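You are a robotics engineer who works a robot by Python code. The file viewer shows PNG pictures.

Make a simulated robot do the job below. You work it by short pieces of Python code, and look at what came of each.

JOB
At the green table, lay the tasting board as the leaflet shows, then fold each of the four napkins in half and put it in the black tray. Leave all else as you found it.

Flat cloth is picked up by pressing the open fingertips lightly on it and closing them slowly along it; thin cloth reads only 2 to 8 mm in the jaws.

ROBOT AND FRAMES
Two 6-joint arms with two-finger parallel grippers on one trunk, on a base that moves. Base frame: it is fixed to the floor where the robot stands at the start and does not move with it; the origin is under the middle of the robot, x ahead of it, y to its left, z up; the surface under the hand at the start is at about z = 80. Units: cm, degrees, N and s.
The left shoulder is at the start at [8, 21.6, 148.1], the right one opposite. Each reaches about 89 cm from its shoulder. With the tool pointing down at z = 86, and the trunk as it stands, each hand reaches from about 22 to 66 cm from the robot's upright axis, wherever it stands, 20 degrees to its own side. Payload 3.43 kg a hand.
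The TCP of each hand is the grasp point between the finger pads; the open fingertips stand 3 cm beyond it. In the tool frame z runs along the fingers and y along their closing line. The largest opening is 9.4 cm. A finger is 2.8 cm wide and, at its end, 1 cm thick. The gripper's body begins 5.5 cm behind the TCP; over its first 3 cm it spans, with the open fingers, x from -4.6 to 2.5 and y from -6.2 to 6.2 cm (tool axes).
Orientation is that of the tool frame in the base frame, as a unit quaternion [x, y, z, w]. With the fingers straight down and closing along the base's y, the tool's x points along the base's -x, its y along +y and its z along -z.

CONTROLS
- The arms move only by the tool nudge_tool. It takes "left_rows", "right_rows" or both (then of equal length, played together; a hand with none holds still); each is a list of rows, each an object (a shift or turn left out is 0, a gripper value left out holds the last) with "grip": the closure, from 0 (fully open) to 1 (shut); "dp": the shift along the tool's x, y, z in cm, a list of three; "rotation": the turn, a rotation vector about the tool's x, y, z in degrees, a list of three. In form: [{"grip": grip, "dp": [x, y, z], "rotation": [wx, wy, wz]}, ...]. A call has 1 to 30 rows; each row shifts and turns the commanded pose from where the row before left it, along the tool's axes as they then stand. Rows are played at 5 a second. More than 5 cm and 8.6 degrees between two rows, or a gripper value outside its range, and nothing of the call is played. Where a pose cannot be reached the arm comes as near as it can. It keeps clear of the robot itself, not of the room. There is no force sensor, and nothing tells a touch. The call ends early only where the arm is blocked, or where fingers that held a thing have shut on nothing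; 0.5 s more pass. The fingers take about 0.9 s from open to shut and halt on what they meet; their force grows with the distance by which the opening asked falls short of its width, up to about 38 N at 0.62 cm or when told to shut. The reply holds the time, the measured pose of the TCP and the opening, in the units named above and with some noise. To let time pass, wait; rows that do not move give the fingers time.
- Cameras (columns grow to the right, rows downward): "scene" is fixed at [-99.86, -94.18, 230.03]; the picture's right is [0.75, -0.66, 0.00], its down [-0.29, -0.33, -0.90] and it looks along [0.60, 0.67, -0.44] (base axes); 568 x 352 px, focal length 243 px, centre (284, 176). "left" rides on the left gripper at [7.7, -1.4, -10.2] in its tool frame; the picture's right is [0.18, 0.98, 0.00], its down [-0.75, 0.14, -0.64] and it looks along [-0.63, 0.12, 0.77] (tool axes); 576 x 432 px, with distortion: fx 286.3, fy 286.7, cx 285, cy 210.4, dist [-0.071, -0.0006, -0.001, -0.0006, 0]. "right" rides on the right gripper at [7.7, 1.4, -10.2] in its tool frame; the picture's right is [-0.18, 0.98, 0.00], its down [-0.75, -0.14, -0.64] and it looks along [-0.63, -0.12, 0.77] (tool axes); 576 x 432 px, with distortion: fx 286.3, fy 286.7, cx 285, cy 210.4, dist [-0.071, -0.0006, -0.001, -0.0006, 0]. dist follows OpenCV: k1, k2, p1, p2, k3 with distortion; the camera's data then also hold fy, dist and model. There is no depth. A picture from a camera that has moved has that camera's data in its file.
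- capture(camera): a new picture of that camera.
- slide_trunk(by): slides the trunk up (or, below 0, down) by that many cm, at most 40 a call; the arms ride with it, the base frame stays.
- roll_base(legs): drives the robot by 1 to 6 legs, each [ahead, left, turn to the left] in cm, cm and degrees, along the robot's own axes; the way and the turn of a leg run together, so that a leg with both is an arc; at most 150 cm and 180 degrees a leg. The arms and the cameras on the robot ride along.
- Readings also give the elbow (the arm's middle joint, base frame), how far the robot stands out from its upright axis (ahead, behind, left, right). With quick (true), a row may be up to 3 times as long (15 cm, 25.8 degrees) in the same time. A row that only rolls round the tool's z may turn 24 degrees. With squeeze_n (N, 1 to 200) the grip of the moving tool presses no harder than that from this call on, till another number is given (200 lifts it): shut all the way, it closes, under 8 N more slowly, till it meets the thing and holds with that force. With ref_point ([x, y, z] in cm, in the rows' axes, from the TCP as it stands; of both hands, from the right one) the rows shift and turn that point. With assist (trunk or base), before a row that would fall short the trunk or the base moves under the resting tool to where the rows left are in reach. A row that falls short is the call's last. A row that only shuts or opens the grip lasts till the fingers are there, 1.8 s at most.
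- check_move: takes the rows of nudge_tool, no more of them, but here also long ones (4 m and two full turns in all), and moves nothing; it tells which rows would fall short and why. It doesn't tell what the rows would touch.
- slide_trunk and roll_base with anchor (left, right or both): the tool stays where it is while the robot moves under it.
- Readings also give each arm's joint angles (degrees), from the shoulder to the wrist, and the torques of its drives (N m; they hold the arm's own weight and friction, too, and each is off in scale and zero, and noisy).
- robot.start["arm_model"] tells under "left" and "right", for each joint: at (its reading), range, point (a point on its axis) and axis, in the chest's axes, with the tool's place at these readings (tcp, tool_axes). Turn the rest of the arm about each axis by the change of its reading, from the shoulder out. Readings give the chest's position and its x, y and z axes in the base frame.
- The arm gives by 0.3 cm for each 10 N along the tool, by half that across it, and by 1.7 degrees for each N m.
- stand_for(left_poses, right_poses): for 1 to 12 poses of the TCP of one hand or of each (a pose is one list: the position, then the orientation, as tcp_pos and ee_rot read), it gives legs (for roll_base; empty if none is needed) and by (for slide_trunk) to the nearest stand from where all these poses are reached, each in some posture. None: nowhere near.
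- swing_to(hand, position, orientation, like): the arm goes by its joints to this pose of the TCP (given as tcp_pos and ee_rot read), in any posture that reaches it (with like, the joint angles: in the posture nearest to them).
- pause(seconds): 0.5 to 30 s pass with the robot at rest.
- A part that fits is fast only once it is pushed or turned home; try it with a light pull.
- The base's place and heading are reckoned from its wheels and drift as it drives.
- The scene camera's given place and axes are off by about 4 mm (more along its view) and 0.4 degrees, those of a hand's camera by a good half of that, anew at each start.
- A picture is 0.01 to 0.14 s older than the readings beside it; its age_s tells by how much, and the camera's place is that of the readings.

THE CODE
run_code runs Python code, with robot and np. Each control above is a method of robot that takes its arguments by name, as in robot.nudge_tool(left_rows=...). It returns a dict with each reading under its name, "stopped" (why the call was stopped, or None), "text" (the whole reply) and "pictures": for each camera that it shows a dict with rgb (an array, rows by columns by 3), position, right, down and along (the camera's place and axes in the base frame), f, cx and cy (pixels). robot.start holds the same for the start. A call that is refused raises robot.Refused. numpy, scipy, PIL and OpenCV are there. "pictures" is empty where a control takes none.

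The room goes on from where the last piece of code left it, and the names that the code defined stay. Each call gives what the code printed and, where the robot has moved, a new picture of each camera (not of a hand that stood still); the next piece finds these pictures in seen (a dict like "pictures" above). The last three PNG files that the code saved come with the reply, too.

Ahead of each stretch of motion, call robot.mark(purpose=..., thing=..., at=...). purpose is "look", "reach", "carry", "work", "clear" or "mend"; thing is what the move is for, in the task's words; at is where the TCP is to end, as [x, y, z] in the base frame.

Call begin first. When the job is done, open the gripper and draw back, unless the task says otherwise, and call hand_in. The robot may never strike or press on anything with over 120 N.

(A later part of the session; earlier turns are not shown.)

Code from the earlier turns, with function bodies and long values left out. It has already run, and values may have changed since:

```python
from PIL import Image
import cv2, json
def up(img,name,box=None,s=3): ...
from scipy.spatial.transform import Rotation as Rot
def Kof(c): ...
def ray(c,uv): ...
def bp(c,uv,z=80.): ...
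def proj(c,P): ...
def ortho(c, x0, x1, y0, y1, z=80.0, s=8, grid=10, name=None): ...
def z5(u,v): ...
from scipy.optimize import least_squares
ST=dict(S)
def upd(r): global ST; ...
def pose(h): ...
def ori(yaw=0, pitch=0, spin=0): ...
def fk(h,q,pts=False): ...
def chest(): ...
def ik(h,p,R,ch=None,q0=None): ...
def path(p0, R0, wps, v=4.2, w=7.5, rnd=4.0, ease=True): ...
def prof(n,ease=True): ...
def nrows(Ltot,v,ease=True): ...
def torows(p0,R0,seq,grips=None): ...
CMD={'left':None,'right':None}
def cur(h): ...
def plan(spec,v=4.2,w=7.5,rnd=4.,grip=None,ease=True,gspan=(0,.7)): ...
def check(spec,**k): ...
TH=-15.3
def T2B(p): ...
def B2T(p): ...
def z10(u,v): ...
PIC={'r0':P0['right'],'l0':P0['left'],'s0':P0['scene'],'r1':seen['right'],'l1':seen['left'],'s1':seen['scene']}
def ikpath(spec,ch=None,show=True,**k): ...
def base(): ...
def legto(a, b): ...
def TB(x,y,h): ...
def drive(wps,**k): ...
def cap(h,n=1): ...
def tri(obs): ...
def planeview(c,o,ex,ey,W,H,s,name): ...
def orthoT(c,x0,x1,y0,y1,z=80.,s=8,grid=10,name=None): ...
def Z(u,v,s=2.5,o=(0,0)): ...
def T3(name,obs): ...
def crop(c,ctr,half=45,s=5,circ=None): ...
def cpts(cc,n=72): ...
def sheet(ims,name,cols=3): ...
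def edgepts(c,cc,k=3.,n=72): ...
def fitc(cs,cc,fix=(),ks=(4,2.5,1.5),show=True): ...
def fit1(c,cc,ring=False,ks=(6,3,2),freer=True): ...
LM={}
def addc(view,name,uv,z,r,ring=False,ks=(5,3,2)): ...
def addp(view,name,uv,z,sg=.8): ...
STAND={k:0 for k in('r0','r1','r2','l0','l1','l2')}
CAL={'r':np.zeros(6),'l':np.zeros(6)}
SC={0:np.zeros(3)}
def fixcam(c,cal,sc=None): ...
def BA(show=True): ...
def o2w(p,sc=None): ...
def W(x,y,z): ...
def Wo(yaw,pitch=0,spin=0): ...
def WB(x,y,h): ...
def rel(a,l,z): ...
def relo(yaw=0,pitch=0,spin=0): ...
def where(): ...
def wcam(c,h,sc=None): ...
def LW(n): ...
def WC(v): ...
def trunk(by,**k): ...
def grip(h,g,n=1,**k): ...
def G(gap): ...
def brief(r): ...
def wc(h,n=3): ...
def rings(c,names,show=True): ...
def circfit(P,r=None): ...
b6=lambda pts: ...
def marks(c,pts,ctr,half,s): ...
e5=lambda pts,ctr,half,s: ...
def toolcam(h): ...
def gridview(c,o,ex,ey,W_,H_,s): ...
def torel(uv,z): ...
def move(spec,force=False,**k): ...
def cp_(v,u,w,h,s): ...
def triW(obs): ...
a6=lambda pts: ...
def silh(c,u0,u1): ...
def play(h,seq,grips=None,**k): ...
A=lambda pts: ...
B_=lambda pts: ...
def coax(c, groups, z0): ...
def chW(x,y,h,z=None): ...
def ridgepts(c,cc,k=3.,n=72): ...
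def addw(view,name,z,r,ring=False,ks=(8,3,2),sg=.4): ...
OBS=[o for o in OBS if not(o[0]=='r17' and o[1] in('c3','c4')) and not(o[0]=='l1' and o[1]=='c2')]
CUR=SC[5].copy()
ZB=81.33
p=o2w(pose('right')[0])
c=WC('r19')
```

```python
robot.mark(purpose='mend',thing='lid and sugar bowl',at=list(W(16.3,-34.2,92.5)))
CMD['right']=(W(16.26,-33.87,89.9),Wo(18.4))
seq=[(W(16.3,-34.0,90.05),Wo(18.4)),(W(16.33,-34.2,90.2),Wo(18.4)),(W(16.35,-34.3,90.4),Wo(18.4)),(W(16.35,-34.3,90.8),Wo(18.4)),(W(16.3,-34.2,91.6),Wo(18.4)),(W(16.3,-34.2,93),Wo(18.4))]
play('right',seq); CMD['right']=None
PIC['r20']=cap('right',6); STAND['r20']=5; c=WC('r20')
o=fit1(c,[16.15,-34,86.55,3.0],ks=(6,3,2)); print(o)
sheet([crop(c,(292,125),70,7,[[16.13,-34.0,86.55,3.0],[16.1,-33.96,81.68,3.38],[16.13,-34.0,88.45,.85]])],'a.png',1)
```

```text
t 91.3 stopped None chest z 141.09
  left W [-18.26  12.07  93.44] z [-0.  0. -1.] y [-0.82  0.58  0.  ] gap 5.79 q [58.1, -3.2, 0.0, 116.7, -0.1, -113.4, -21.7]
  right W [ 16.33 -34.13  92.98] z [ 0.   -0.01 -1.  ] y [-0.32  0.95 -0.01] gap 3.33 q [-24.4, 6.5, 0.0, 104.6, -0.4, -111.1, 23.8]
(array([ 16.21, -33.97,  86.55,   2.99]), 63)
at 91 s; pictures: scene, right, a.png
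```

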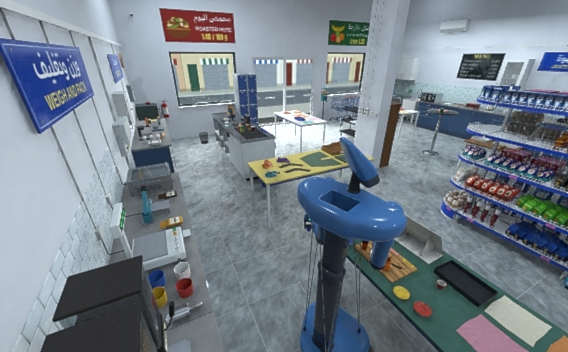

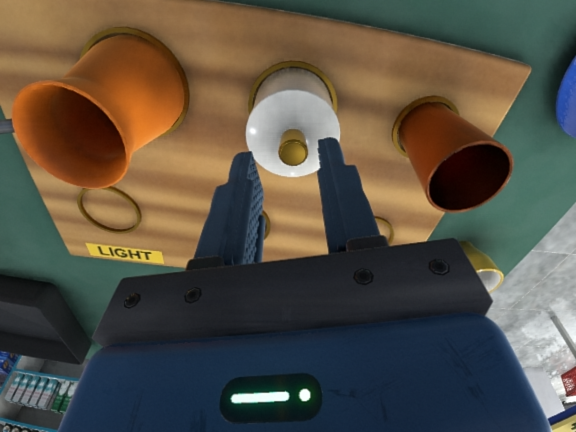

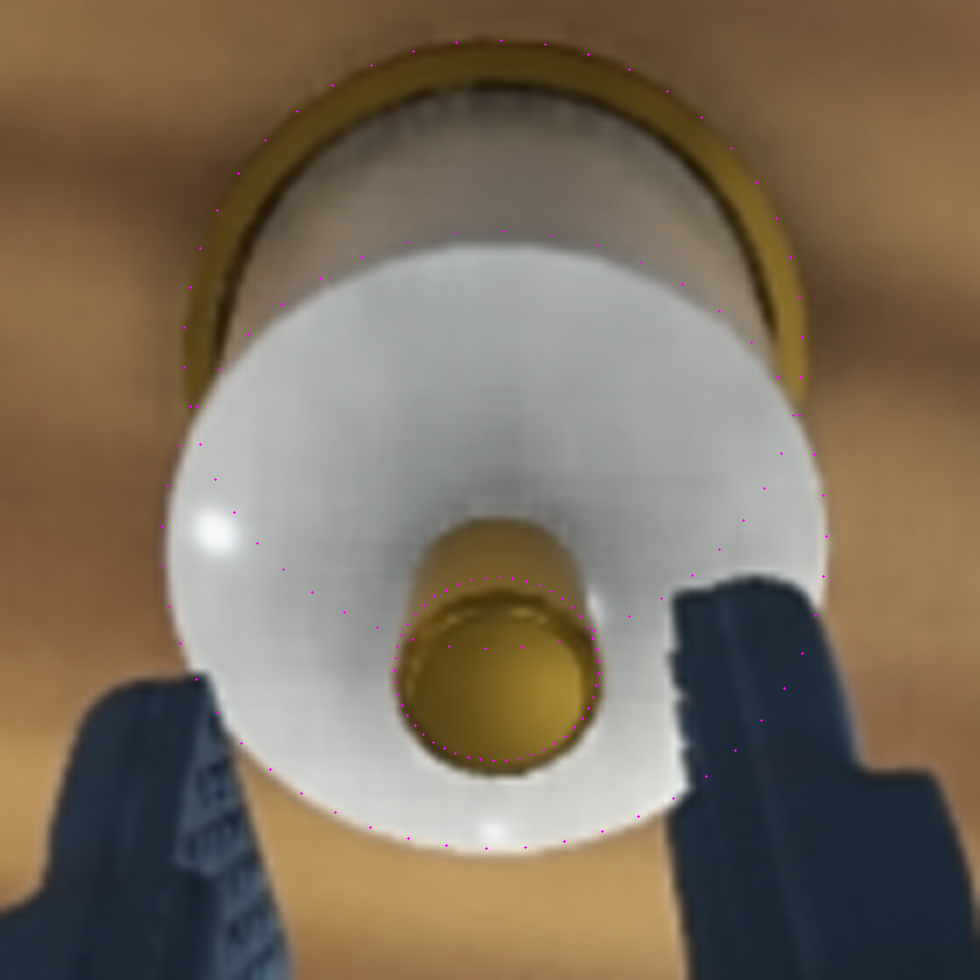

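```python
def ydir(yaw): return np.array([np.cos(np.radians(yaw+90)),np.sin(np.radians(yaw+90))])
sb=LW('sB')[:2]; yw=-35; tp=sb-3.6*ydir(yw)
robot.mark(purpose='reach',thing='blue saucer',at=list(W(*tp,83.35)))
r=move({'right':[(W(10,-27,93.3),Wo(0)),(W(tp[0],tp[1]-1.5,92),Wo(yw)),(W(*tp,86.5),Wo(yw))]},v=4,w=8,rnd=3,grip={'right':G(4.7)})
PIC['r21']=cap('right',6); STAND['r21']=5; c=WC('r21')
o=fit1(c,[*sb,81.68,5.18],ks=(8,3,2)); o2=fit1(c,[*sb,80.8,2.52],ks=(8,3,2)); print(o,o2)
sheet([crop(c,(340,140),130,4,[o[0],o2[0]])],'a.png',1)
```

```text
right 11 rows maxerr 0.0 margin [ 57.  73.  42. 164.   4.  69.] end [-50.  29.   0.  61.   0. -89. 103.]
t 93.8 stopped None chest z 141.09
  left W [-18.25  12.07  93.43] z [-0.  0. -1.] y [-0.82  0.58  0.  ] gap 5.79 q [58.1, -3.2, 0.0, 116.7, -0.1, -113.3, -21.7]
  right W [  7.17 -11.56  86.53] z [-0.01  0.   -1.  ] y [ 0.57  0.82 -0.  ] gap 4.64 q [-49.8, 28.8, 0.0, 60.5, 0.4, -89.2, 103.2]
(array([ 9.24, -8.7 , 81.68,  5.16]), 64) (array([ 9.21, -8.71, 80.8 ,  2.5 ]), 62)
at 94 s; pictures: scene, right, a.png
```

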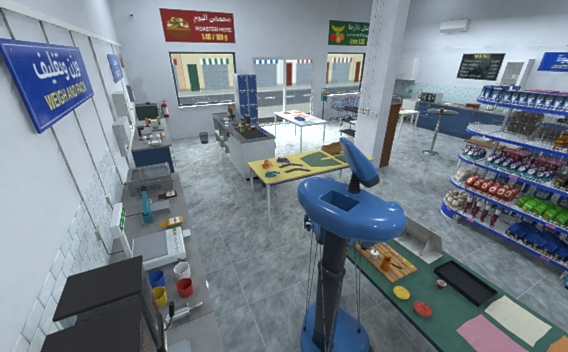

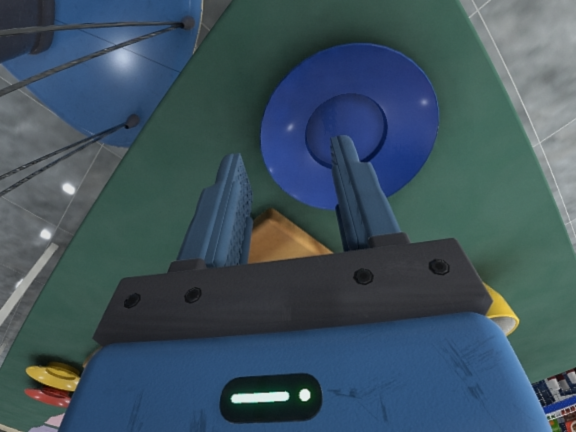

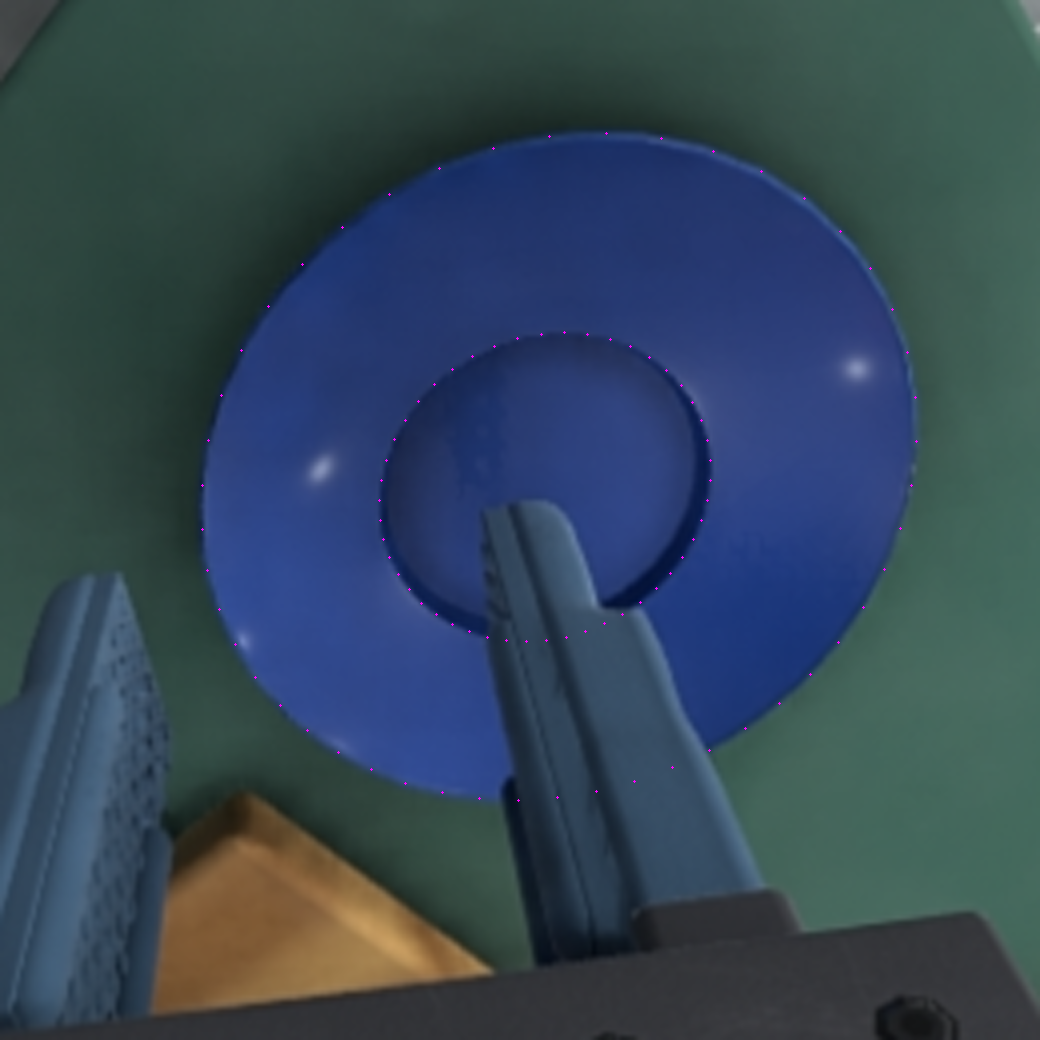

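```python
sb=np.array([9.23,-8.7]); tp=sb-3.6*ydir(yw)
print(ST['right_joint torques'])
r=move({'right':[(W(*tp,83.3),Wo(yw))]},v=1.3,keep=True)
print(ST['right_joint torques'])
```

```text
[-0.5, 15.46, -0.18, 7.49, 0.03, -0.04, -0.11]
right 4 rows maxerr 0.0 margin [ 57.  94.  51. 164.  27.  69.] end [-50.  30.   0.  53.   0. -83. 103.]
t 94.9 stopped None chest z 141.1
  left W [-18.26  12.04  93.46] z [-0.  0. -1.] y [-0.82  0.58  0.  ] gap 5.79 q [58.1, -3.2, 0.0, 116.7, -0.1, -113.3, -21.7]
  right W [  7.18 -11.72  83.48] z [ 0. -0. -1.] y [0.57 0.82 0.  ] gap 4.61 q [-49.9, 29.9, 0.0, 53.0, -0.1, -83.0, 103.3]
[0.04, 15.11, -0.12, 6.5, 0.05, 0.31, -0.12]
at 95 s; pictures: scene, right
```

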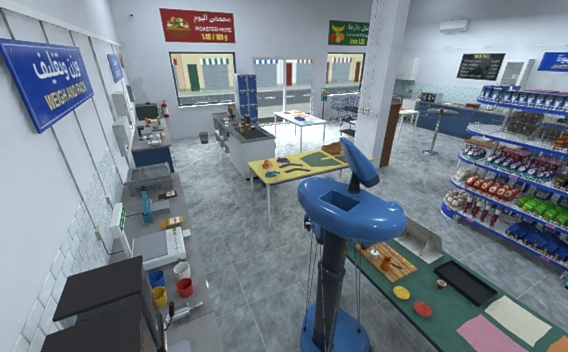

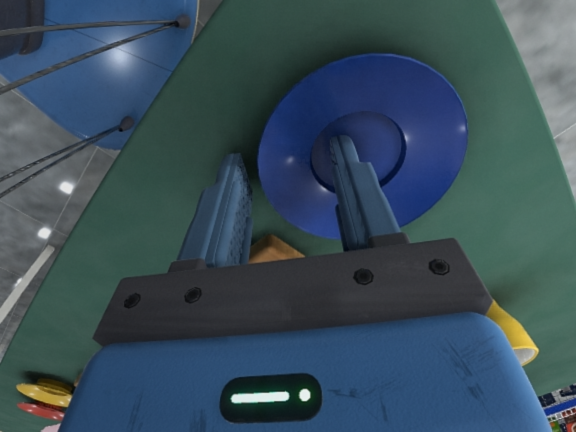

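```python
play('right',[(W(*tp,83.5),Wo(yw))],grips=[G(4.2)])
grip('right',1,squeeze_n=12)
PIC['r22']=cap('right',4); STAND['r22']=5; c=WC('r22'); pk=o2w(pose('right')[0])
print(fit1(c,[*sb,81.68,5.16],ks=(8,3,2)),fit1(c,[*sb,80.8,2.5],ks=(8,3,2)))
robot.mark(purpose='carry',thing='blue saucer',at=list(W(27.1,-26.9,85.1)))
if 2.7<ST['right_finger_gap']<3.6:
    r=move({'right':[(W(*tp,85.5),Wo(yw))]},v=.9,keep=True)
    PIC['r23']=cap('right',4); STAND['r23']=5
    sheet([crop(PIC['r22'],(350,140),120,3),crop(PIC['r23'],(350,140),120,3)],'a.png',2)
```

```text
t 95.7 stopped None chest z 141.09
  left W [-18.26  12.07  93.44] z [-0.  0. -1.] y [-0.82  0.58  0.  ] gap 5.79 q [58.1, -3.2, 0.0, 116.7, -0.1, -113.4, -21.7]
  right W [  7.18 -11.72  83.53] z [ 0. -0. -1.] y [0.57 0.82 0.  ] gap 4.35 q [-49.9, 29.8, 0.0, 53.5, -0.1, -83.2, 103.3]
grip right None gap 3.01 [  7.18 -11.7   83.54]
(array([ 9.26, -8.79, 81.68,  5.16]), 65) (array([ 9.25, -8.78, 80.8 ,  2.48]), 62)
right 4 rows maxerr 0.0 margin [ 57.  94.  52. 164.  28.  69.] end [-50.  29.   0.  58.   0. -87. 103.]
t 98.5 stopped None chest z 141.09
  left W [-18.24  12.08  93.43] z [-0.  0. -1.] y [-0.82  0.58  0.  ] gap 5.79 q [58.1, -3.2, 0.0, 116.7, -0.1, -113.4, -21.7]
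  right W [  7.2  -11.67  85.57] z [ 0. -0. -1.] y [0.57 0.82 0.  ] gap 2.98 q [-49.9, 28.9, 0.0, 58.6, -0.1, -87.5, 103.2]
at 99 s; pictures: scene, right, a.png
```

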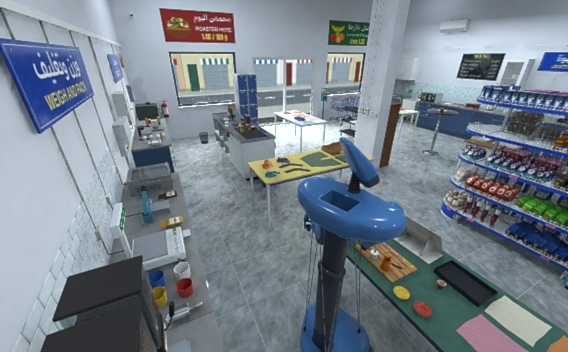

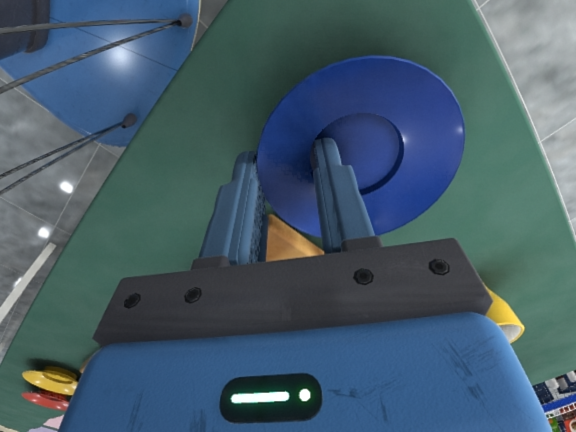

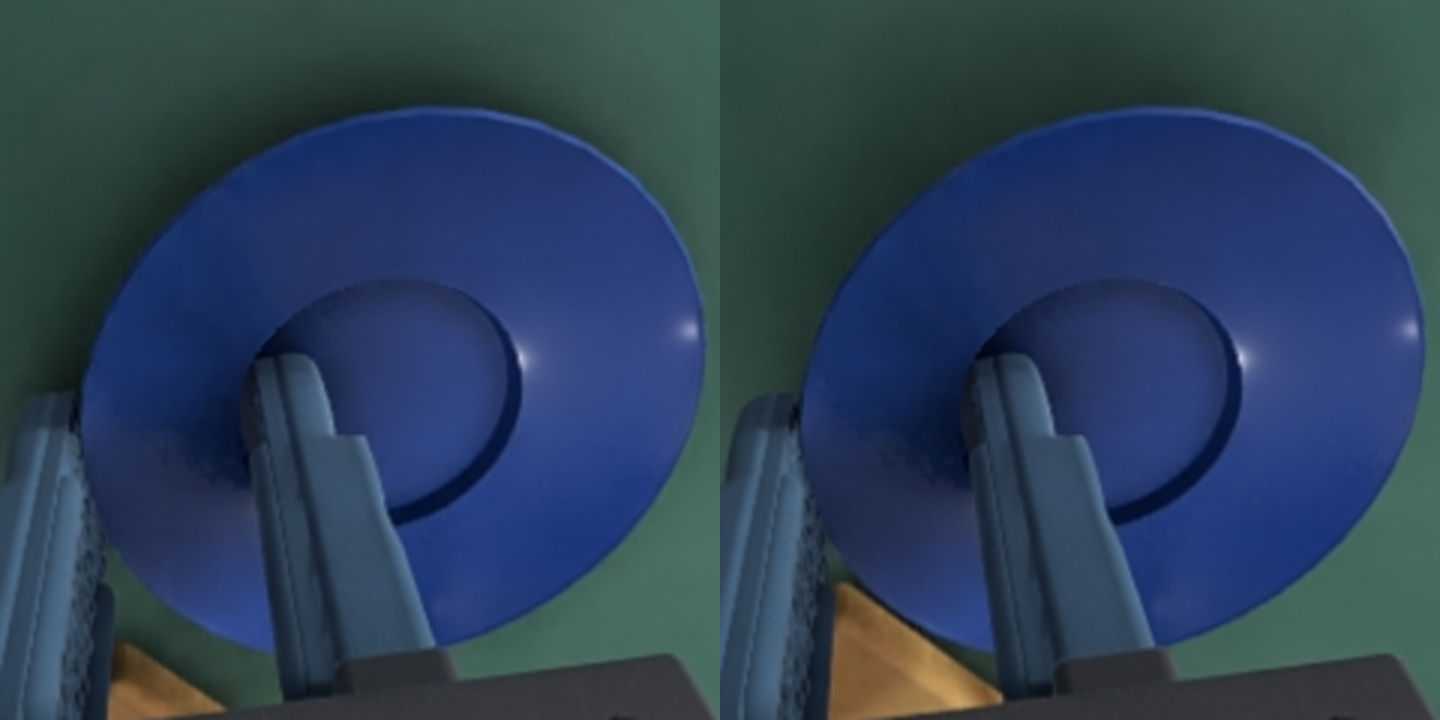

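```python
RB=LW('ringB')[:2]; off=np.array([9.26,-8.79])-pk[:2]; tp2=RB-off
r=move({'right':[(W(9,-11.8,89.8),None),(W(19,-12,90),None),(W(25.5,-19,89.5),None),(W(tp2[0],tp2[1]+1,88.2),None),(W(*tp2,86.6),Wo(yw))]},v=3.3,rnd=3)
def saucer_here(c):
    p=o2w(pose('right')[0]); R=Rot.from_euler('z',CUR[2]-TH,degrees=True)*pose('right')[1]
    g=p+R.apply([0,3.58,1.86]); a=fit1(c,[*g,5.16],ks=(6,3,2)); b=fit1(c,[g[0],g[1],g[2]-.88,2.5],ks=(6,3,2))
    print('rim',a,'well',b,'tcp',p); return b[0],a[0],p
def ringsw(c,names):
    out=[]
    for n in names:
        p=LW(n); o=fit1(c,[*p,{'ringP':3.92,'ringS':3.22,'ringT':2.55}.get(n,3.04)],True,ks=(7,4,3),freer=False)
        if o is not None: print(n,'seen-map',o[0][:2]-p[:2],o[1]); out.append(o[0][:2]-p[:2])
    return out
PIC['r24']=cap('right',4); STAND['r24']=5; c=WC('r24'); saucer_here(c); ringsw(c,['ringR','ringY']); print(RB)
```

```text
right 12 rows maxerr 0.0 margin [ 58.  86.  48. 164.  21.  69.] end [-22.  27.   0.  63.   0. -90.  75.]
t 101.3 stopped None chest z 141.09
  left W [-18.24  12.08  93.43] z [-0.  0. -1.] y [-0.82  0.58  0.  ] gap 5.79 q [58.1, -3.2, 0.0, 116.7, -0.1, -113.4, -21.7]
  right W [ 27.09 -26.93  86.66] z [ 0.  0. -1.] y [0.57 0.82 0.  ] gap 2.98 q [-22.0, 27.0, 0.0, 63.8, 0.0, -90.7, 75.3]
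rim (array([ 29.14, -24.04,  84.8 ,   5.14]), 68) well (array([ 29.14, -24.02,  83.92,   2.48]), 62) tcp [ 27.09 -26.93  86.66]
ringR seen-map [ 0.05 -0.15] 25
[ 29.16 -23.96]
at 101 s; pictures: scene, right
```

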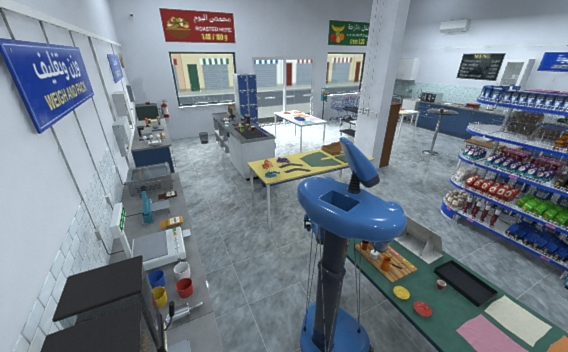

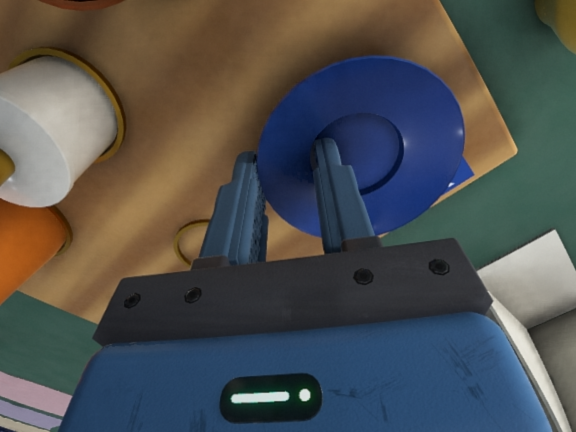

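```python
def overlay(c,name,s=2.5,extra=[]):
    im=np.ascontiguousarray(cv2.resize(c['rgb'],None,fx=s,fy=s,interpolation=cv2.INTER_CUBIC)); P=[]
    for n,q in[('ringP',4.09),('ringS',3.38),('ringT',2.7),('ringY',3.22),('ringR',3.22),('ringB',3.22)]:
        p=LW(n); P+=list(cpts([p[0],p[1],p[2]+.17,q],36))+list(cpts([p[0],p[1],p[2]+.17,q-.32],36))
    for e in extra: P+=list(cpts(e,48))
    for q in proj(c,P):
        if 0<q[0]<576 and 0<q[1]<432: cv2.circle(im,(int(round((q[0]+.5)*s-.5)),int(round((q[1]+.5)*s-.5))),1,(255,0,255),-1)
    Image.fromarray(im[:int(300*s)]).save(name)
overlay(c,'a.png')
ims=[ortho(WC(v),26,42,-36,-12,z=ZB,s=30,grid=2) for v in('r17','r24')]
sheet(ims,'b.png',2)
```

```text
at 101 s; pictures: a.png, b.png
```

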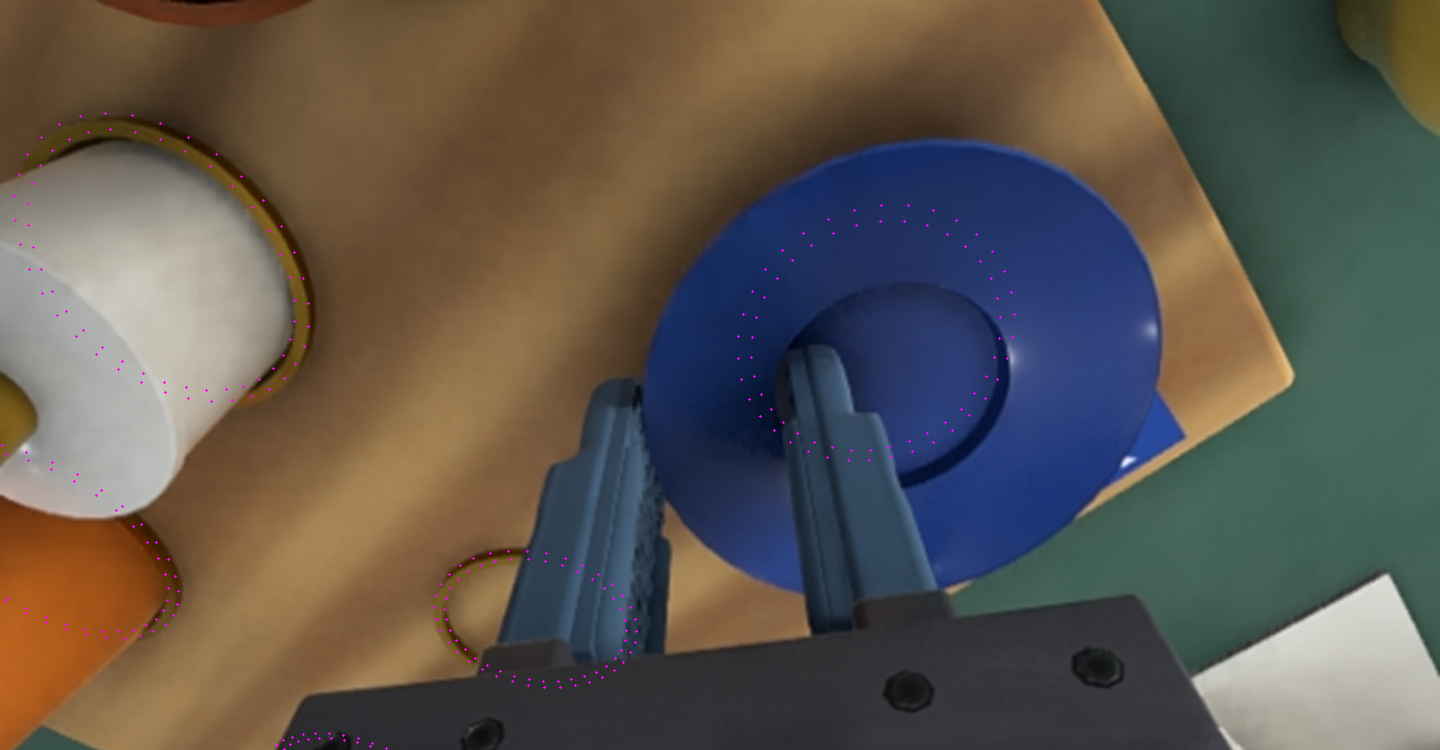

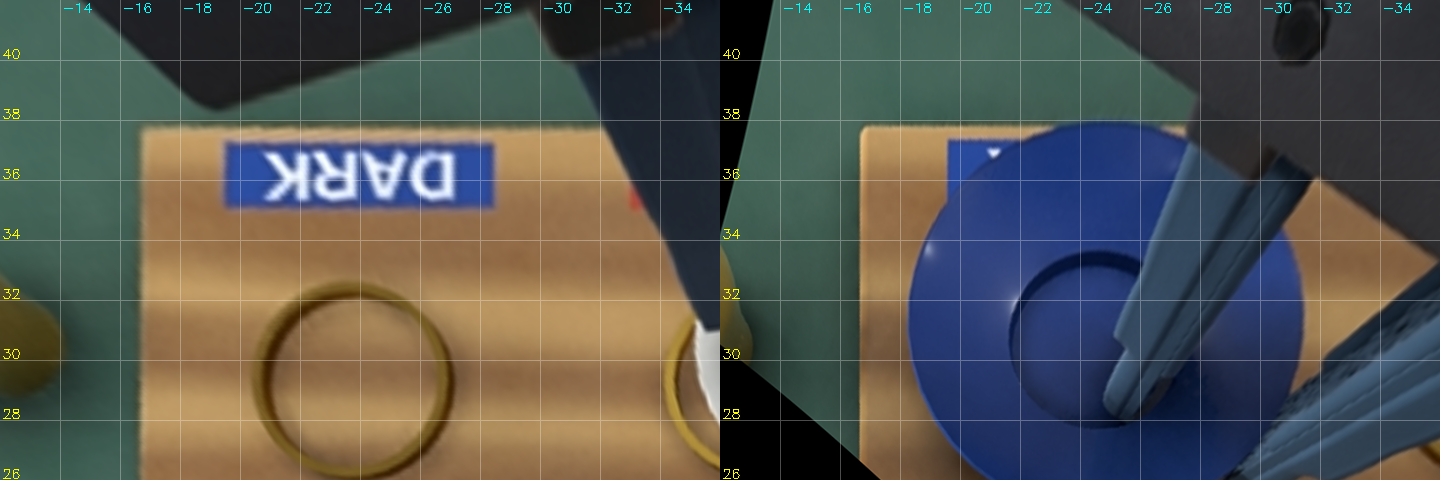

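```python
r=move({'right':[(W(27.18,-26.95,85.08),Wo(yw))]},v=.7,keep=True); print(ST['right_joint torques'])
c=wc('right'); saucer_here(c);
```

```text
right 4 rows maxerr 0.0 margin [ 85.  93.  58. 164.  25.  97.] end [-22.  28.   0.  60.   0. -87.  75.]
t 102.8 stopped None chest z 141.09
  left W [-18.24  12.06  93.43] z [-0.  0. -1.] y [-0.82  0.58  0.  ] gap 5.79 q [58.1, -3.2, 0.0, 116.6, -0.1, -113.3, -21.7]
  right W [ 27.19 -26.97  85.15] z [ 0. -0. -1.] y [0.57 0.82 0.  ] gap 2.98 q [-21.9, 27.4, 0.0, 60.4, -0.1, -87.6, 75.3]
[-0.64, 14.88, -0.09, 7.27, 0.13, -0.09, -0.08]
rim (array([ 29.25, -24.07,  83.29,   5.15]), 69) well (array([ 29.24, -24.05,  82.41,   2.49]), 60) tcp [ 27.19 -26.97  85.15]
at 103 s; pictures: scene, right
```

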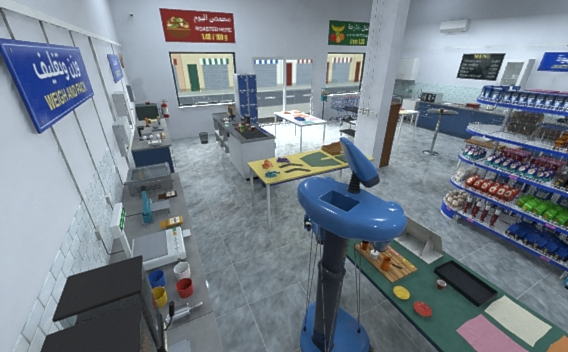

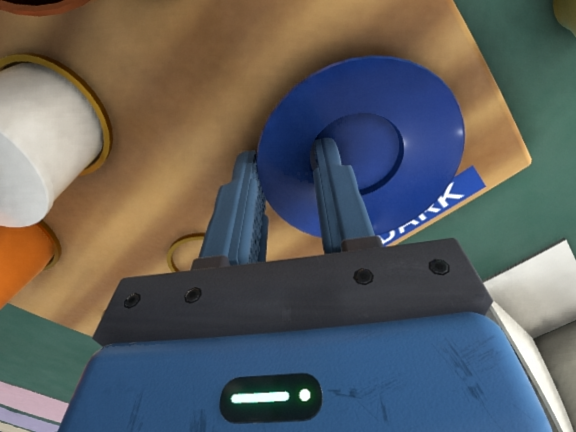

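```python
robot.mark(purpose='clear',thing='blue saucer',at=list(W(27.2,-27,90)))
play('right',[(W(27.18,-26.95,85.18),Wo(yw)),(W(27.18,-26.95,85.25),Wo(yw))],grips=[G(4.4),G(4.4)])
PIC['r25']=cap('right',3); STAND['r25']=5; c=WC('r25'); print('blue',fit1(c,[29.24,-24.05,83.27,5.16],ks=(6,3,2)),fit1(c,[29.24,-24.05,82.39,2.5],ks=(6,3,2)))
sy=LW('sY')[:2]; yw=45; tp=sy-3.6*ydir(yw)
robot.mark(purpose='reach',thing='yellow saucer',at=list(W(*tp,83.5)))
r=move({'right':[(W(27.2,-27,90.5),Wo(-35)),(W(30,-52,91.5),Wo(15)),(W(25,-69,90.5),Wo(40)),(W(tp[0]+1,tp[1],88.5),Wo(yw)),(W(*tp,86.3),Wo(yw))]},v=4.2,w=8,rnd=4,grip={'right':G(4.7)})
PIC['r26']=cap('right',4); STAND['r26']=5; c=WC('r26')
o=fit1(c,[*sy,81.68,5.16],ks=(8,3,2)); o2=fit1(c,[*sy,80.8,2.5],ks=(8,3,2)); print(o,o2)
```

```text
t 104.0 stopped None chest z 141.09
  left W [-18.25  12.06  93.44] z [-0.  0. -1.] y [-0.82  0.58  0.  ] gap 5.79 q [58.1, -3.2, 0.0, 116.7, -0.1, -113.4, -21.7]
  right W [ 27.08 -26.92  85.23] z [ 0. -0. -1.] y [0.57 0.82 0.  ] gap 4.38 q [-22.0, 27.3, 0.0, 60.7, -0.1, -87.8, 75.4]
blue (array([ 29.2 , -24.01,  83.27,   5.16]), 66) (array([ 29.19, -24.01,  82.39,   2.49]), 59)
right 18 rows maxerr 0.0 margin [ 66.  50.  30. 164.   8.  97.] end [ 41. -16.   0. 115.  -0. -99. -67.]
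Traceback (most recent call last):
  File "code64", line 7, in <module>
    r=move({'right':[(W(27.2,-27,90.5),Wo(-35)),(W(30,-52,91.5),Wo(15)),(W(25,-69,90.5),Wo(40)),(W(tp[0]+1,tp[1],88.5),Wo(yw)),(W(*tp,86.3),Wo(yw))]},v=4.2,w=8,rnd=4,grip={'right':G(4.7)})
  File "code34", line 6, in move
    if 'every row is in reach' not in t and not force: raise Exception(t)
                                                       ^^^^^^^^^^^^^^^^^^
Exception: right hand would fall short: row 17, 18 (row 17: the arm would meet the robot's body; short by 0.5 cm and 0.0 degrees; no clear posture reaches the last pose from here; it does with the base 0.0 cm ahead and 10.0 to the left; it does with the tool turned by [-15.0, 4.0, 0.0] degrees about the base axes; with assist the robot looks for a place from which the rows are in reach)
at 104 s; pictures: scene, right
```

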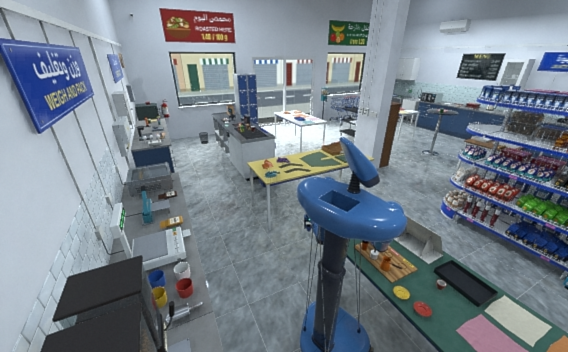

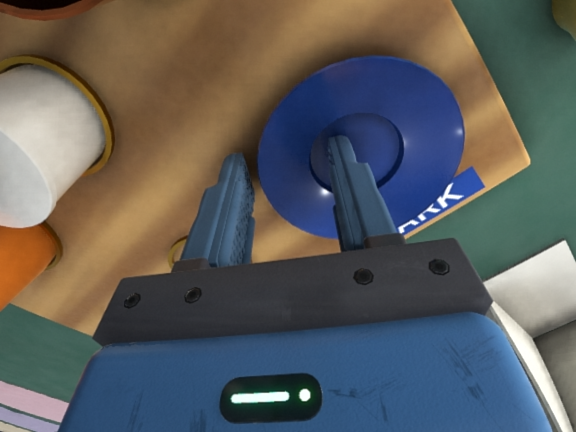

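```python
r=move({'right':[(W(27.15,-26.95,90.5),Wo(-35)),(rel(48,-6,93),relo(5))]},v=4.2,w=8,rnd=3,grip={'right':G(4.7)})
r=drive([WB(-22.5,-43,0)]); where()
PIC['r26']=cap('right',4); STAND['r26']=6; SC[6]=SC[5].copy()
for n in('ringY','ringR'): addw('r26',n,81.5,3.04,True)
```

```text
right 11 rows maxerr 0.0 margin [ 85.  79.  51. 164.   6.  97.] end [ -21.   13.    0.   96.    0. -109.   16.]
t 106.5 stopped None chest z 141.09
  left W [-18.26  12.04  93.45] z [-0.  0. -1.] y [-0.82  0.58  0.  ] gap 5.79 q [58.1, -3.2, 0.0, 116.7, -0.1, -113.4, -21.7]
  right W [ 20.7  -32.88  93.01] z [ 0.01  0.   -1.  ] y [-0.39  0.92 -0.  ] gap 4.7 q [-21.6, 12.6, 0.0, 96.7, -0.3, -108.9, 16.7]
legs [[  4.   -1.3 -18.4]]
t 108.1 stopped None chest z 141.1
  left W [ 2.11  6.4  93.42] z [ 0.  0. -1.] y [-0.6  0.8  0. ] gap 5.79 q [58.1, -3.2, 0.0, 116.7, -0.1, -113.4, -21.7]
  right W [ 25.52 -48.32  93.  ] z [ 0. -0. -1.] y [-0.09  1.   -0.  ] gap 4.7 q [-21.4, 12.7, 0.0, 96.4, -0.1, -109.0, 16.7]
aim [ 17.2 -34.5 -14. ] got [ 17.31 -34.33 -13.44] T [-18.76 -46.22] 1.8557459938289345
base W [-22.47 -42.83] 0.6 L [ 2.11  6.4  93.42] R [ 25.52 -48.32  93.  ]
r26 ringY seen-map [0.05 0.29] r 3.04 60
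r26 ringR seen-map [-0.12  0.29] r 3.07 72
at 108 s; pictures: scene, right, left
```

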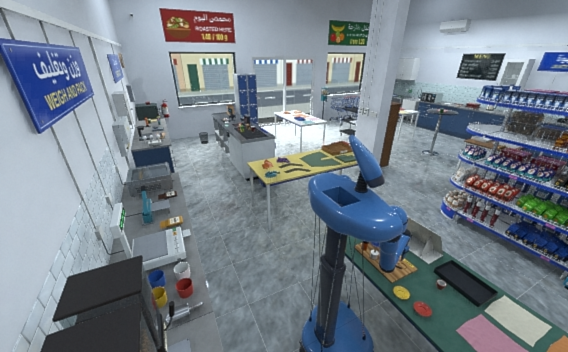

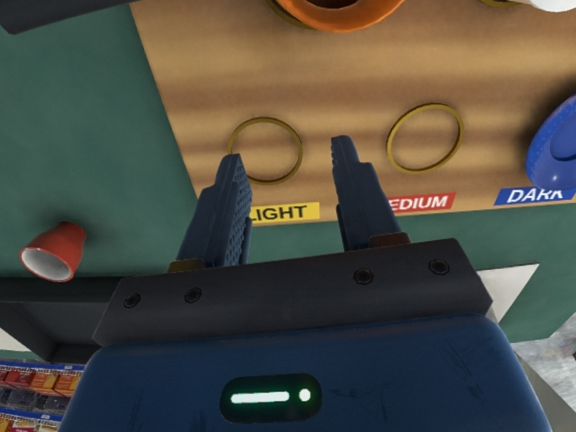

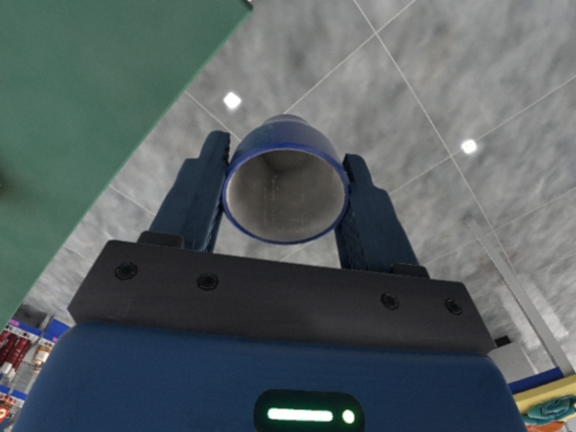

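```python
addw('r26','cupR',84.9,2.62,ks=(5,3,2),sg=.8)
def register(st):
    global CUR
    ob=[o for o in OBS if STAND[o[0]]==st]
    def f(x): return np.concatenate([(proj(fixcam(PIC[v],CAL[v[0]],x),LM[n])[0]-uv)/sg for v,n,uv,sg in ob])
    s=least_squares(f,SC[st],loss='soft_l1'); SC[st]=s.x; CUR=s.x.copy(); print('stand',st,s.x,'res',s.fun); where()
register(6)
sy=LW('sY')[:2]; yw=45; tp=sy-3.6*ydir(yw)
r=move({'right':[(W(25,-67,91),Wo(35)),(W(tp[0]+1,tp[1],88.5),Wo(yw)),(W(*tp,86.3),Wo(yw))]},v=4.2,w=8,rnd=4)
PIC['r27']=cap('right',4); STAND['r27']=6; c=WC('r27')
o=fit1(c,[*sy,81.68,5.16],ks=(8,3,2)); o2=fit1(c,[*sy,80.8,2.5],ks=(8,3,2)); print(o,o2)
```

```text
r26 cupR seen-map [0.23 0.22] r 2.64 46
stand 6 [-2.63  3.07 -1.77] res [-0.17 -0.83 -0.14  0.51  1.56 -0.25]
base W [-22.41 -42.67] 0.1 L [ 2.6   6.34 93.42] R [ 25.52 -48.58  93.  ]
right 11 rows maxerr 0.0 margin [ 87.  51.  31. 164.   6. 114.] end [  13.  -15.    0.  114.    0. -100.  -58.]
t 110.7 stopped None chest z 141.09
  left W [ 2.65  6.27 93.44] z [ 0.  0. -1.] y [-0.59  0.8   0.  ] gap 5.79 q [58.1, -3.2, 0.0, 116.7, -0.1, -113.4, -21.7]
  right W [ 11.46 -70.03  86.23] z [-0.    0.01 -1.  ] y [-0.71  0.71  0.01] gap 4.7 q [12.8, -14.6, 0.0, 114.2, 0.3, -99.7, -57.7]
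(array([  8.76, -67.4 ,  81.68,   5.17]), 65) (array([  8.76, -67.4 ,  80.8 ,   2.51]), 60)
at 111 s; pictures: scene, right
```

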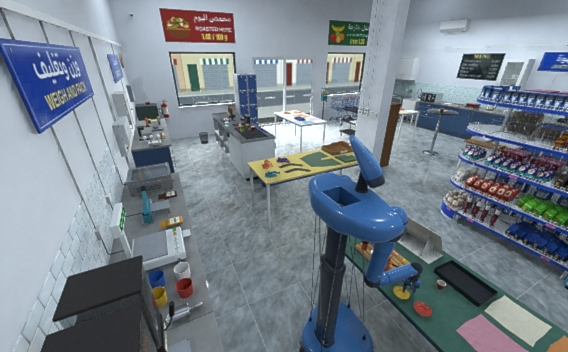

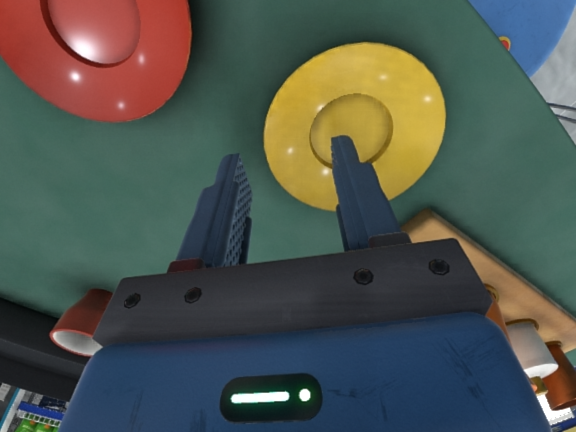

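```python
def take_saucer(s,yw,z=83.45):
    tp=np.array(s)-3.58*ydir(yw)
    move({'right':[(W(*tp,z),Wo(yw))]},v=1.3,grip={'right':G(4.4)}); print(ST['right_joint torques'])
    grip('right',1,squeeze_n=12)
    c=wc('right'); pk=o2w(pose('right')[0])
    a=fit1(c,[*s,81.68,5.16],ks=(8,3,2)); b=fit1(c,[*s,80.8,2.5],ks=(8,3,2)); print(a,b)
    assert 2.8<ST['right_finger_gap']<3.3
    return pk,(a[0][:2]+b[0][:2])/2-pk[:2]
pk,off=take_saucer([8.76,-67.4],yw)
RY=LW('ringY')[:2]; tp2=RY-off
robot.mark(purpose='carry',thing='yellow saucer',at=list(W(*tp2,85.1)))
r=move({'right':[(W(pk[0]+.3,pk[1],88),None),(W(28,-66,88.3),None),(W(tp2[0],tp2[1]-1.5,88),None),(W(*tp2,86.6),Wo(yw))]},v=3.3,rnd=3)
PIC['r28']=cap('right',4); STAND['r28']=6; c=WC('r28'); saucer_here(c); ringsw(c,['ringR']); print(RY)
overlay(c,'a.png')
sheet([ortho(WC(v),26,42,-60,-36,z=ZB,s=30,grid=2) for v in('r26','r28')],'b.png',2)
```

```text
right 4 rows maxerr 0.0 margin [ 94.  51.  34. 164.  16. 114.] end [ 12. -15.   0. 109.   0. -95. -57.]
t 112.0 stopped None chest z 141.09
  left W [ 2.63  6.28 93.44] z [ 0.  0. -1.] y [-0.59  0.8   0.  ] gap 5.79 q [58.1, -3.2, 0.0, 116.7, -0.1, -113.3, -21.7]
  right W [ 11.3  -69.99  83.51] z [ 0.   -0.01 -1.  ] y [-0.71  0.71 -0.01] gap 4.38 q [12.3, -15.0, 0.0, 109.6, -0.3, -94.5, -57.3]
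[-0.68, 2.94, -0.31, 7.44, -0.02, 0.09, -0.02]
grip right None gap 3.01 [ 11.3  -69.94  83.52]
(array([  8.72, -67.5 ,  81.68,   5.17]), 69) (array([  8.71, -67.51,  80.8 ,   2.49]), 56)
right 13 rows maxerr 0.0 margin [ 94.  51.  32. 164.  11. 115.] end [-13.  19.   0.  76.   0. -95. -32.]
t 117.5 stopped None chest z 141.09
  left W [ 2.66  6.26 93.44] z [ 0.  0. -1.] y [-0.59  0.8   0.  ] gap 5.79 q [58.1, -3.2, 0.0, 116.7, -0.1, -113.4, -21.7]
  right W [ 31.7  -53.5   86.53] z [ 0. -0. -1.] y [-0.71  0.71 -0.  ] gap 3.01 q [-13.2, 18.9, 0.0, 76.0, -0.2, -94.9, -31.7]
rim (array([ 29.15, -51.02,  84.66,   5.19]), 67) well (array([ 29.12, -51.03,  83.78,   2.5 ]), 56) tcp [ 31.7  -53.5   86.53]
ringR seen-map [0.02 0.17] 52
[ 29.11 -50.96]
at 117 s; pictures: scene, right, a.png, b.png
```

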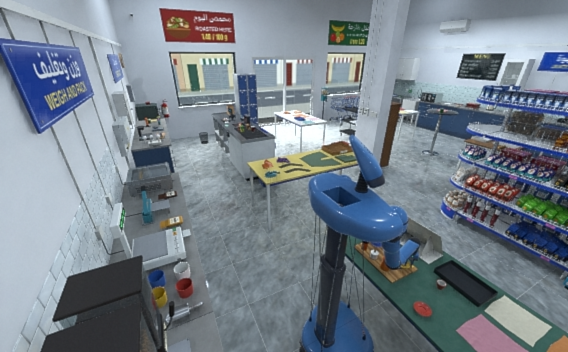

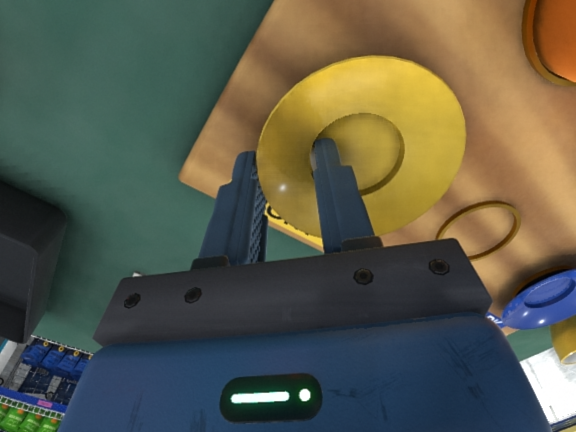

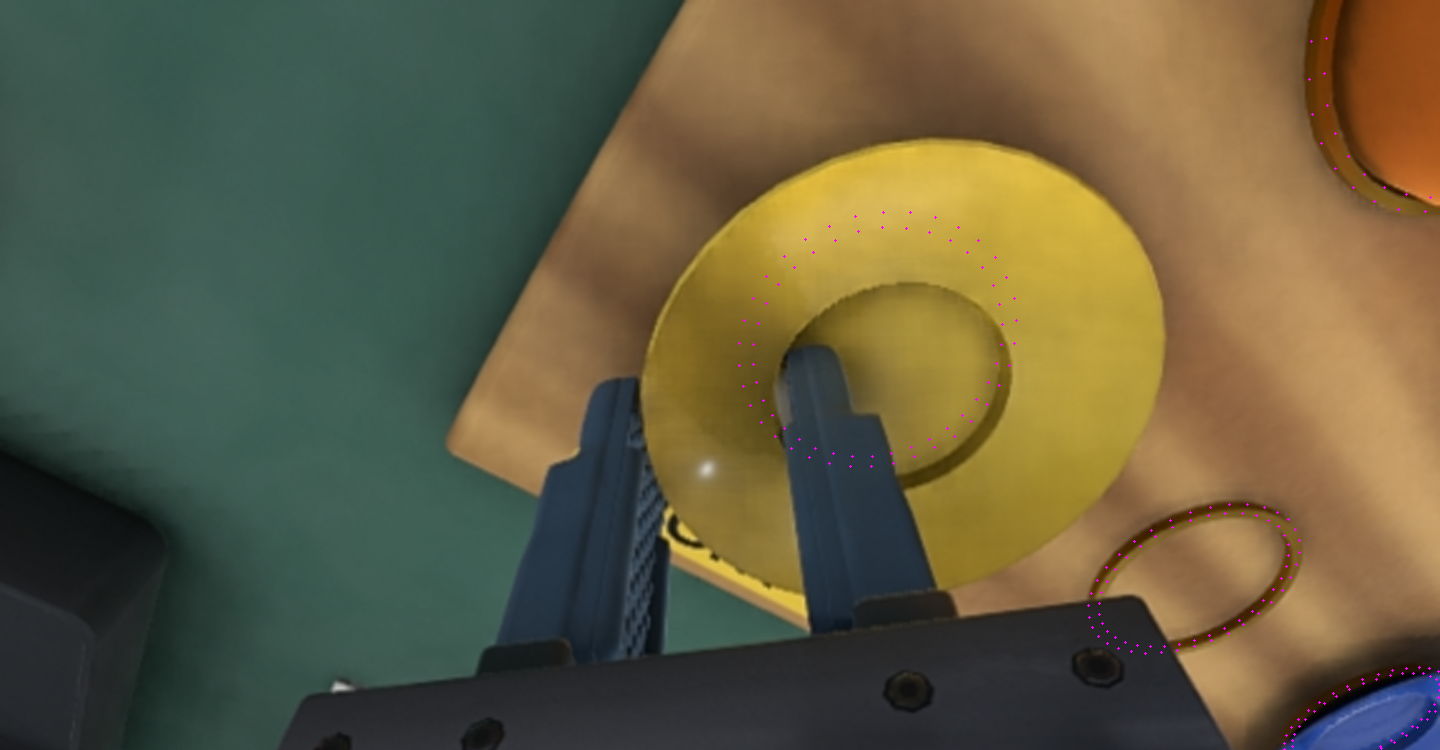

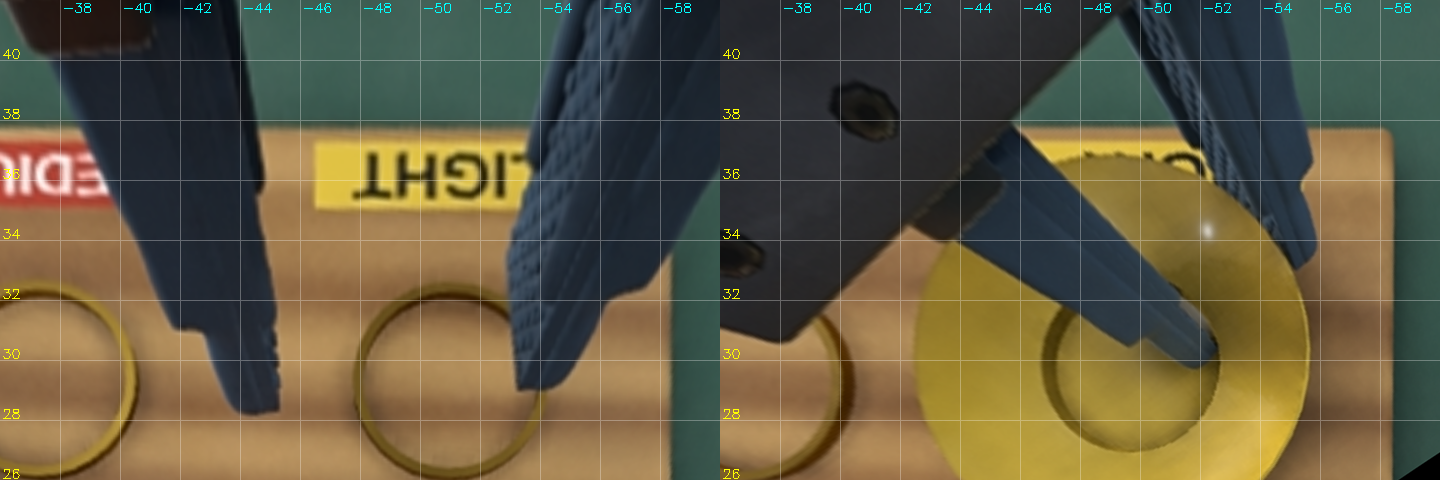

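```python
r=move({'right':[(W(31.69,-53.43,85.02),Wo(yw))]},v=.7,keep=True); print(ST['right_joint torques'])
c=wc('right'); saucer_here(c);
```

```text
right 4 rows maxerr 0.0 margin [ 94.  85.  71. 164.  21. 140.] end [-13.  19.   0.  73.   0. -92. -32.]
t 118.7 stopped None chest z 141.1
  left W [ 2.63  6.28 93.44] z [ 0.  0. -1.] y [-0.59  0.8   0.  ] gap 5.79 q [58.1, -3.2, 0.0, 116.7, -0.1, -113.3, -21.7]
  right W [ 31.74 -53.41  85.11] z [-0.01  0.   -1.  ] y [-0.71  0.71  0.  ] gap 3.01 q [-13.2, 19.4, 0.0, 72.7, 0.1, -92.4, -31.7]
[-0.06, 13.85, -0.45, 7.0, 0.01, 0.03, -0.11]
rim (array([ 29.17, -50.93,  83.27,   5.18]), 67) well (array([ 29.17, -50.94,  82.39,   2.51]), 56) tcp [ 31.74 -53.41  85.11]
at 119 s; pictures: scene, right
```

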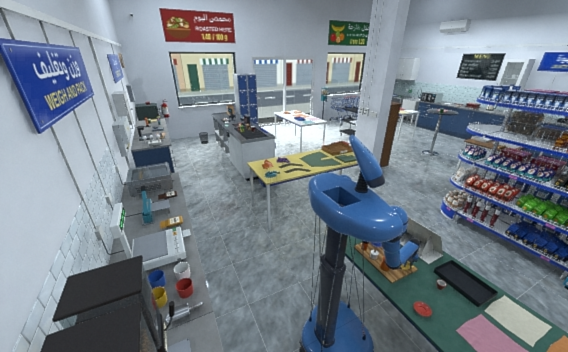

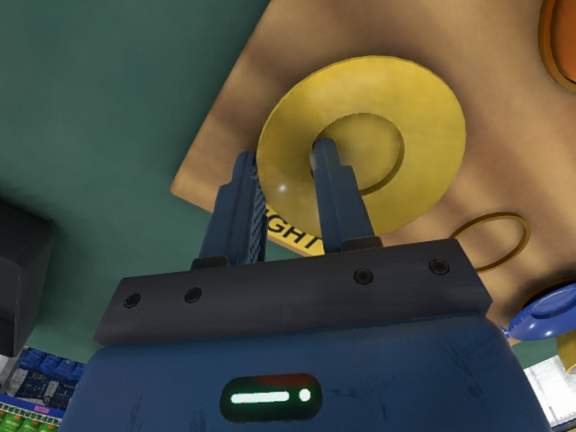

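```python
robot.mark(purpose='clear',thing='yellow saucer',at=list(W(31.7,-53.4,89)))
play('right',[(W(31.69,-53.43,85.12),Wo(yw)),(W(31.69,-53.43,85.2),Wo(yw))],grips=[G(4.4),G(4.4)])
c=wc('right'); print('yellow',fit1(c,[29.15,-50.95,83.27,5.16],ks=(6,3,2)),fit1(c,[29.15,-50.95,82.39,2.5],ks=(6,3,2)))
sr=LW('sR')[:2]; tp=sr-3.6*ydir(yw)
robot.mark(purpose='reach',thing='red saucer',at=list(W(*tp,83.5)))
r=move({'right':[(W(31.6,-53.6,89.5),None),(W(26,-72,89.5),None),(W(tp[0]+1,tp[1]+1,88.3),Wo(yw)),(W(*tp,86.3),Wo(yw))]},v=4.2,w=8,rnd=3,grip={'right':G(4.7)})
PIC['r29']=cap('right',4); STAND['r29']=6; c=WC('r29')
o=fit1(c,[*sr,81.68,5.16],ks=(8,3,2)); o2=fit1(c,[*sr,80.8,2.5],ks=(8,3,2)); print(o,o2)
```

```text
t 119.8 stopped None chest z 141.09
  left W [ 2.63  6.27 93.44] z [ 0.  0. -1.] y [-0.59  0.8   0.  ] gap 5.79 q [58.1, -3.2, 0.0, 116.7, -0.1, -113.4, -21.7]
  right W [ 31.65 -53.44  85.24] z [-0.01  0.   -1.  ] y [-0.71  0.71  0.  ] gap 4.42 q [-13.2, 19.2, 0.0, 73.2, 0.1, -92.8, -31.7]
yellow (array([ 29.16, -50.92,  83.27,   5.18]), 64) (array([ 29.14, -50.93,  82.39,   2.5 ]), 58)
right 12 rows maxerr 0.0 margin [ 71.  64.  43. 164.  11.  91.] end [  36.   -2.    0.  102.   -0. -100.  -81.]
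t 122.6 stopped None chest z 141.09
  left W [ 2.64  6.27 93.44] z [ 0.  0. -1.] y [-0.59  0.8   0.  ] gap 5.79 q [58.1, -3.2, 0.0, 116.7, -0.1, -113.4, -21.7]
  right W [ 13.54 -84.83  86.3 ] z [-0.    0.01 -1.  ] y [-0.71  0.71  0.01] gap 4.7 q [36.6, -1.5, 0.0, 101.8, 0.2, -100.6, -81.5]
(array([ 10.89, -82.15,  81.68,   5.17]), 65) (array([ 10.89, -82.15,  80.8 ,   2.51]), 60)
at 123 s; pictures: scene, right
```

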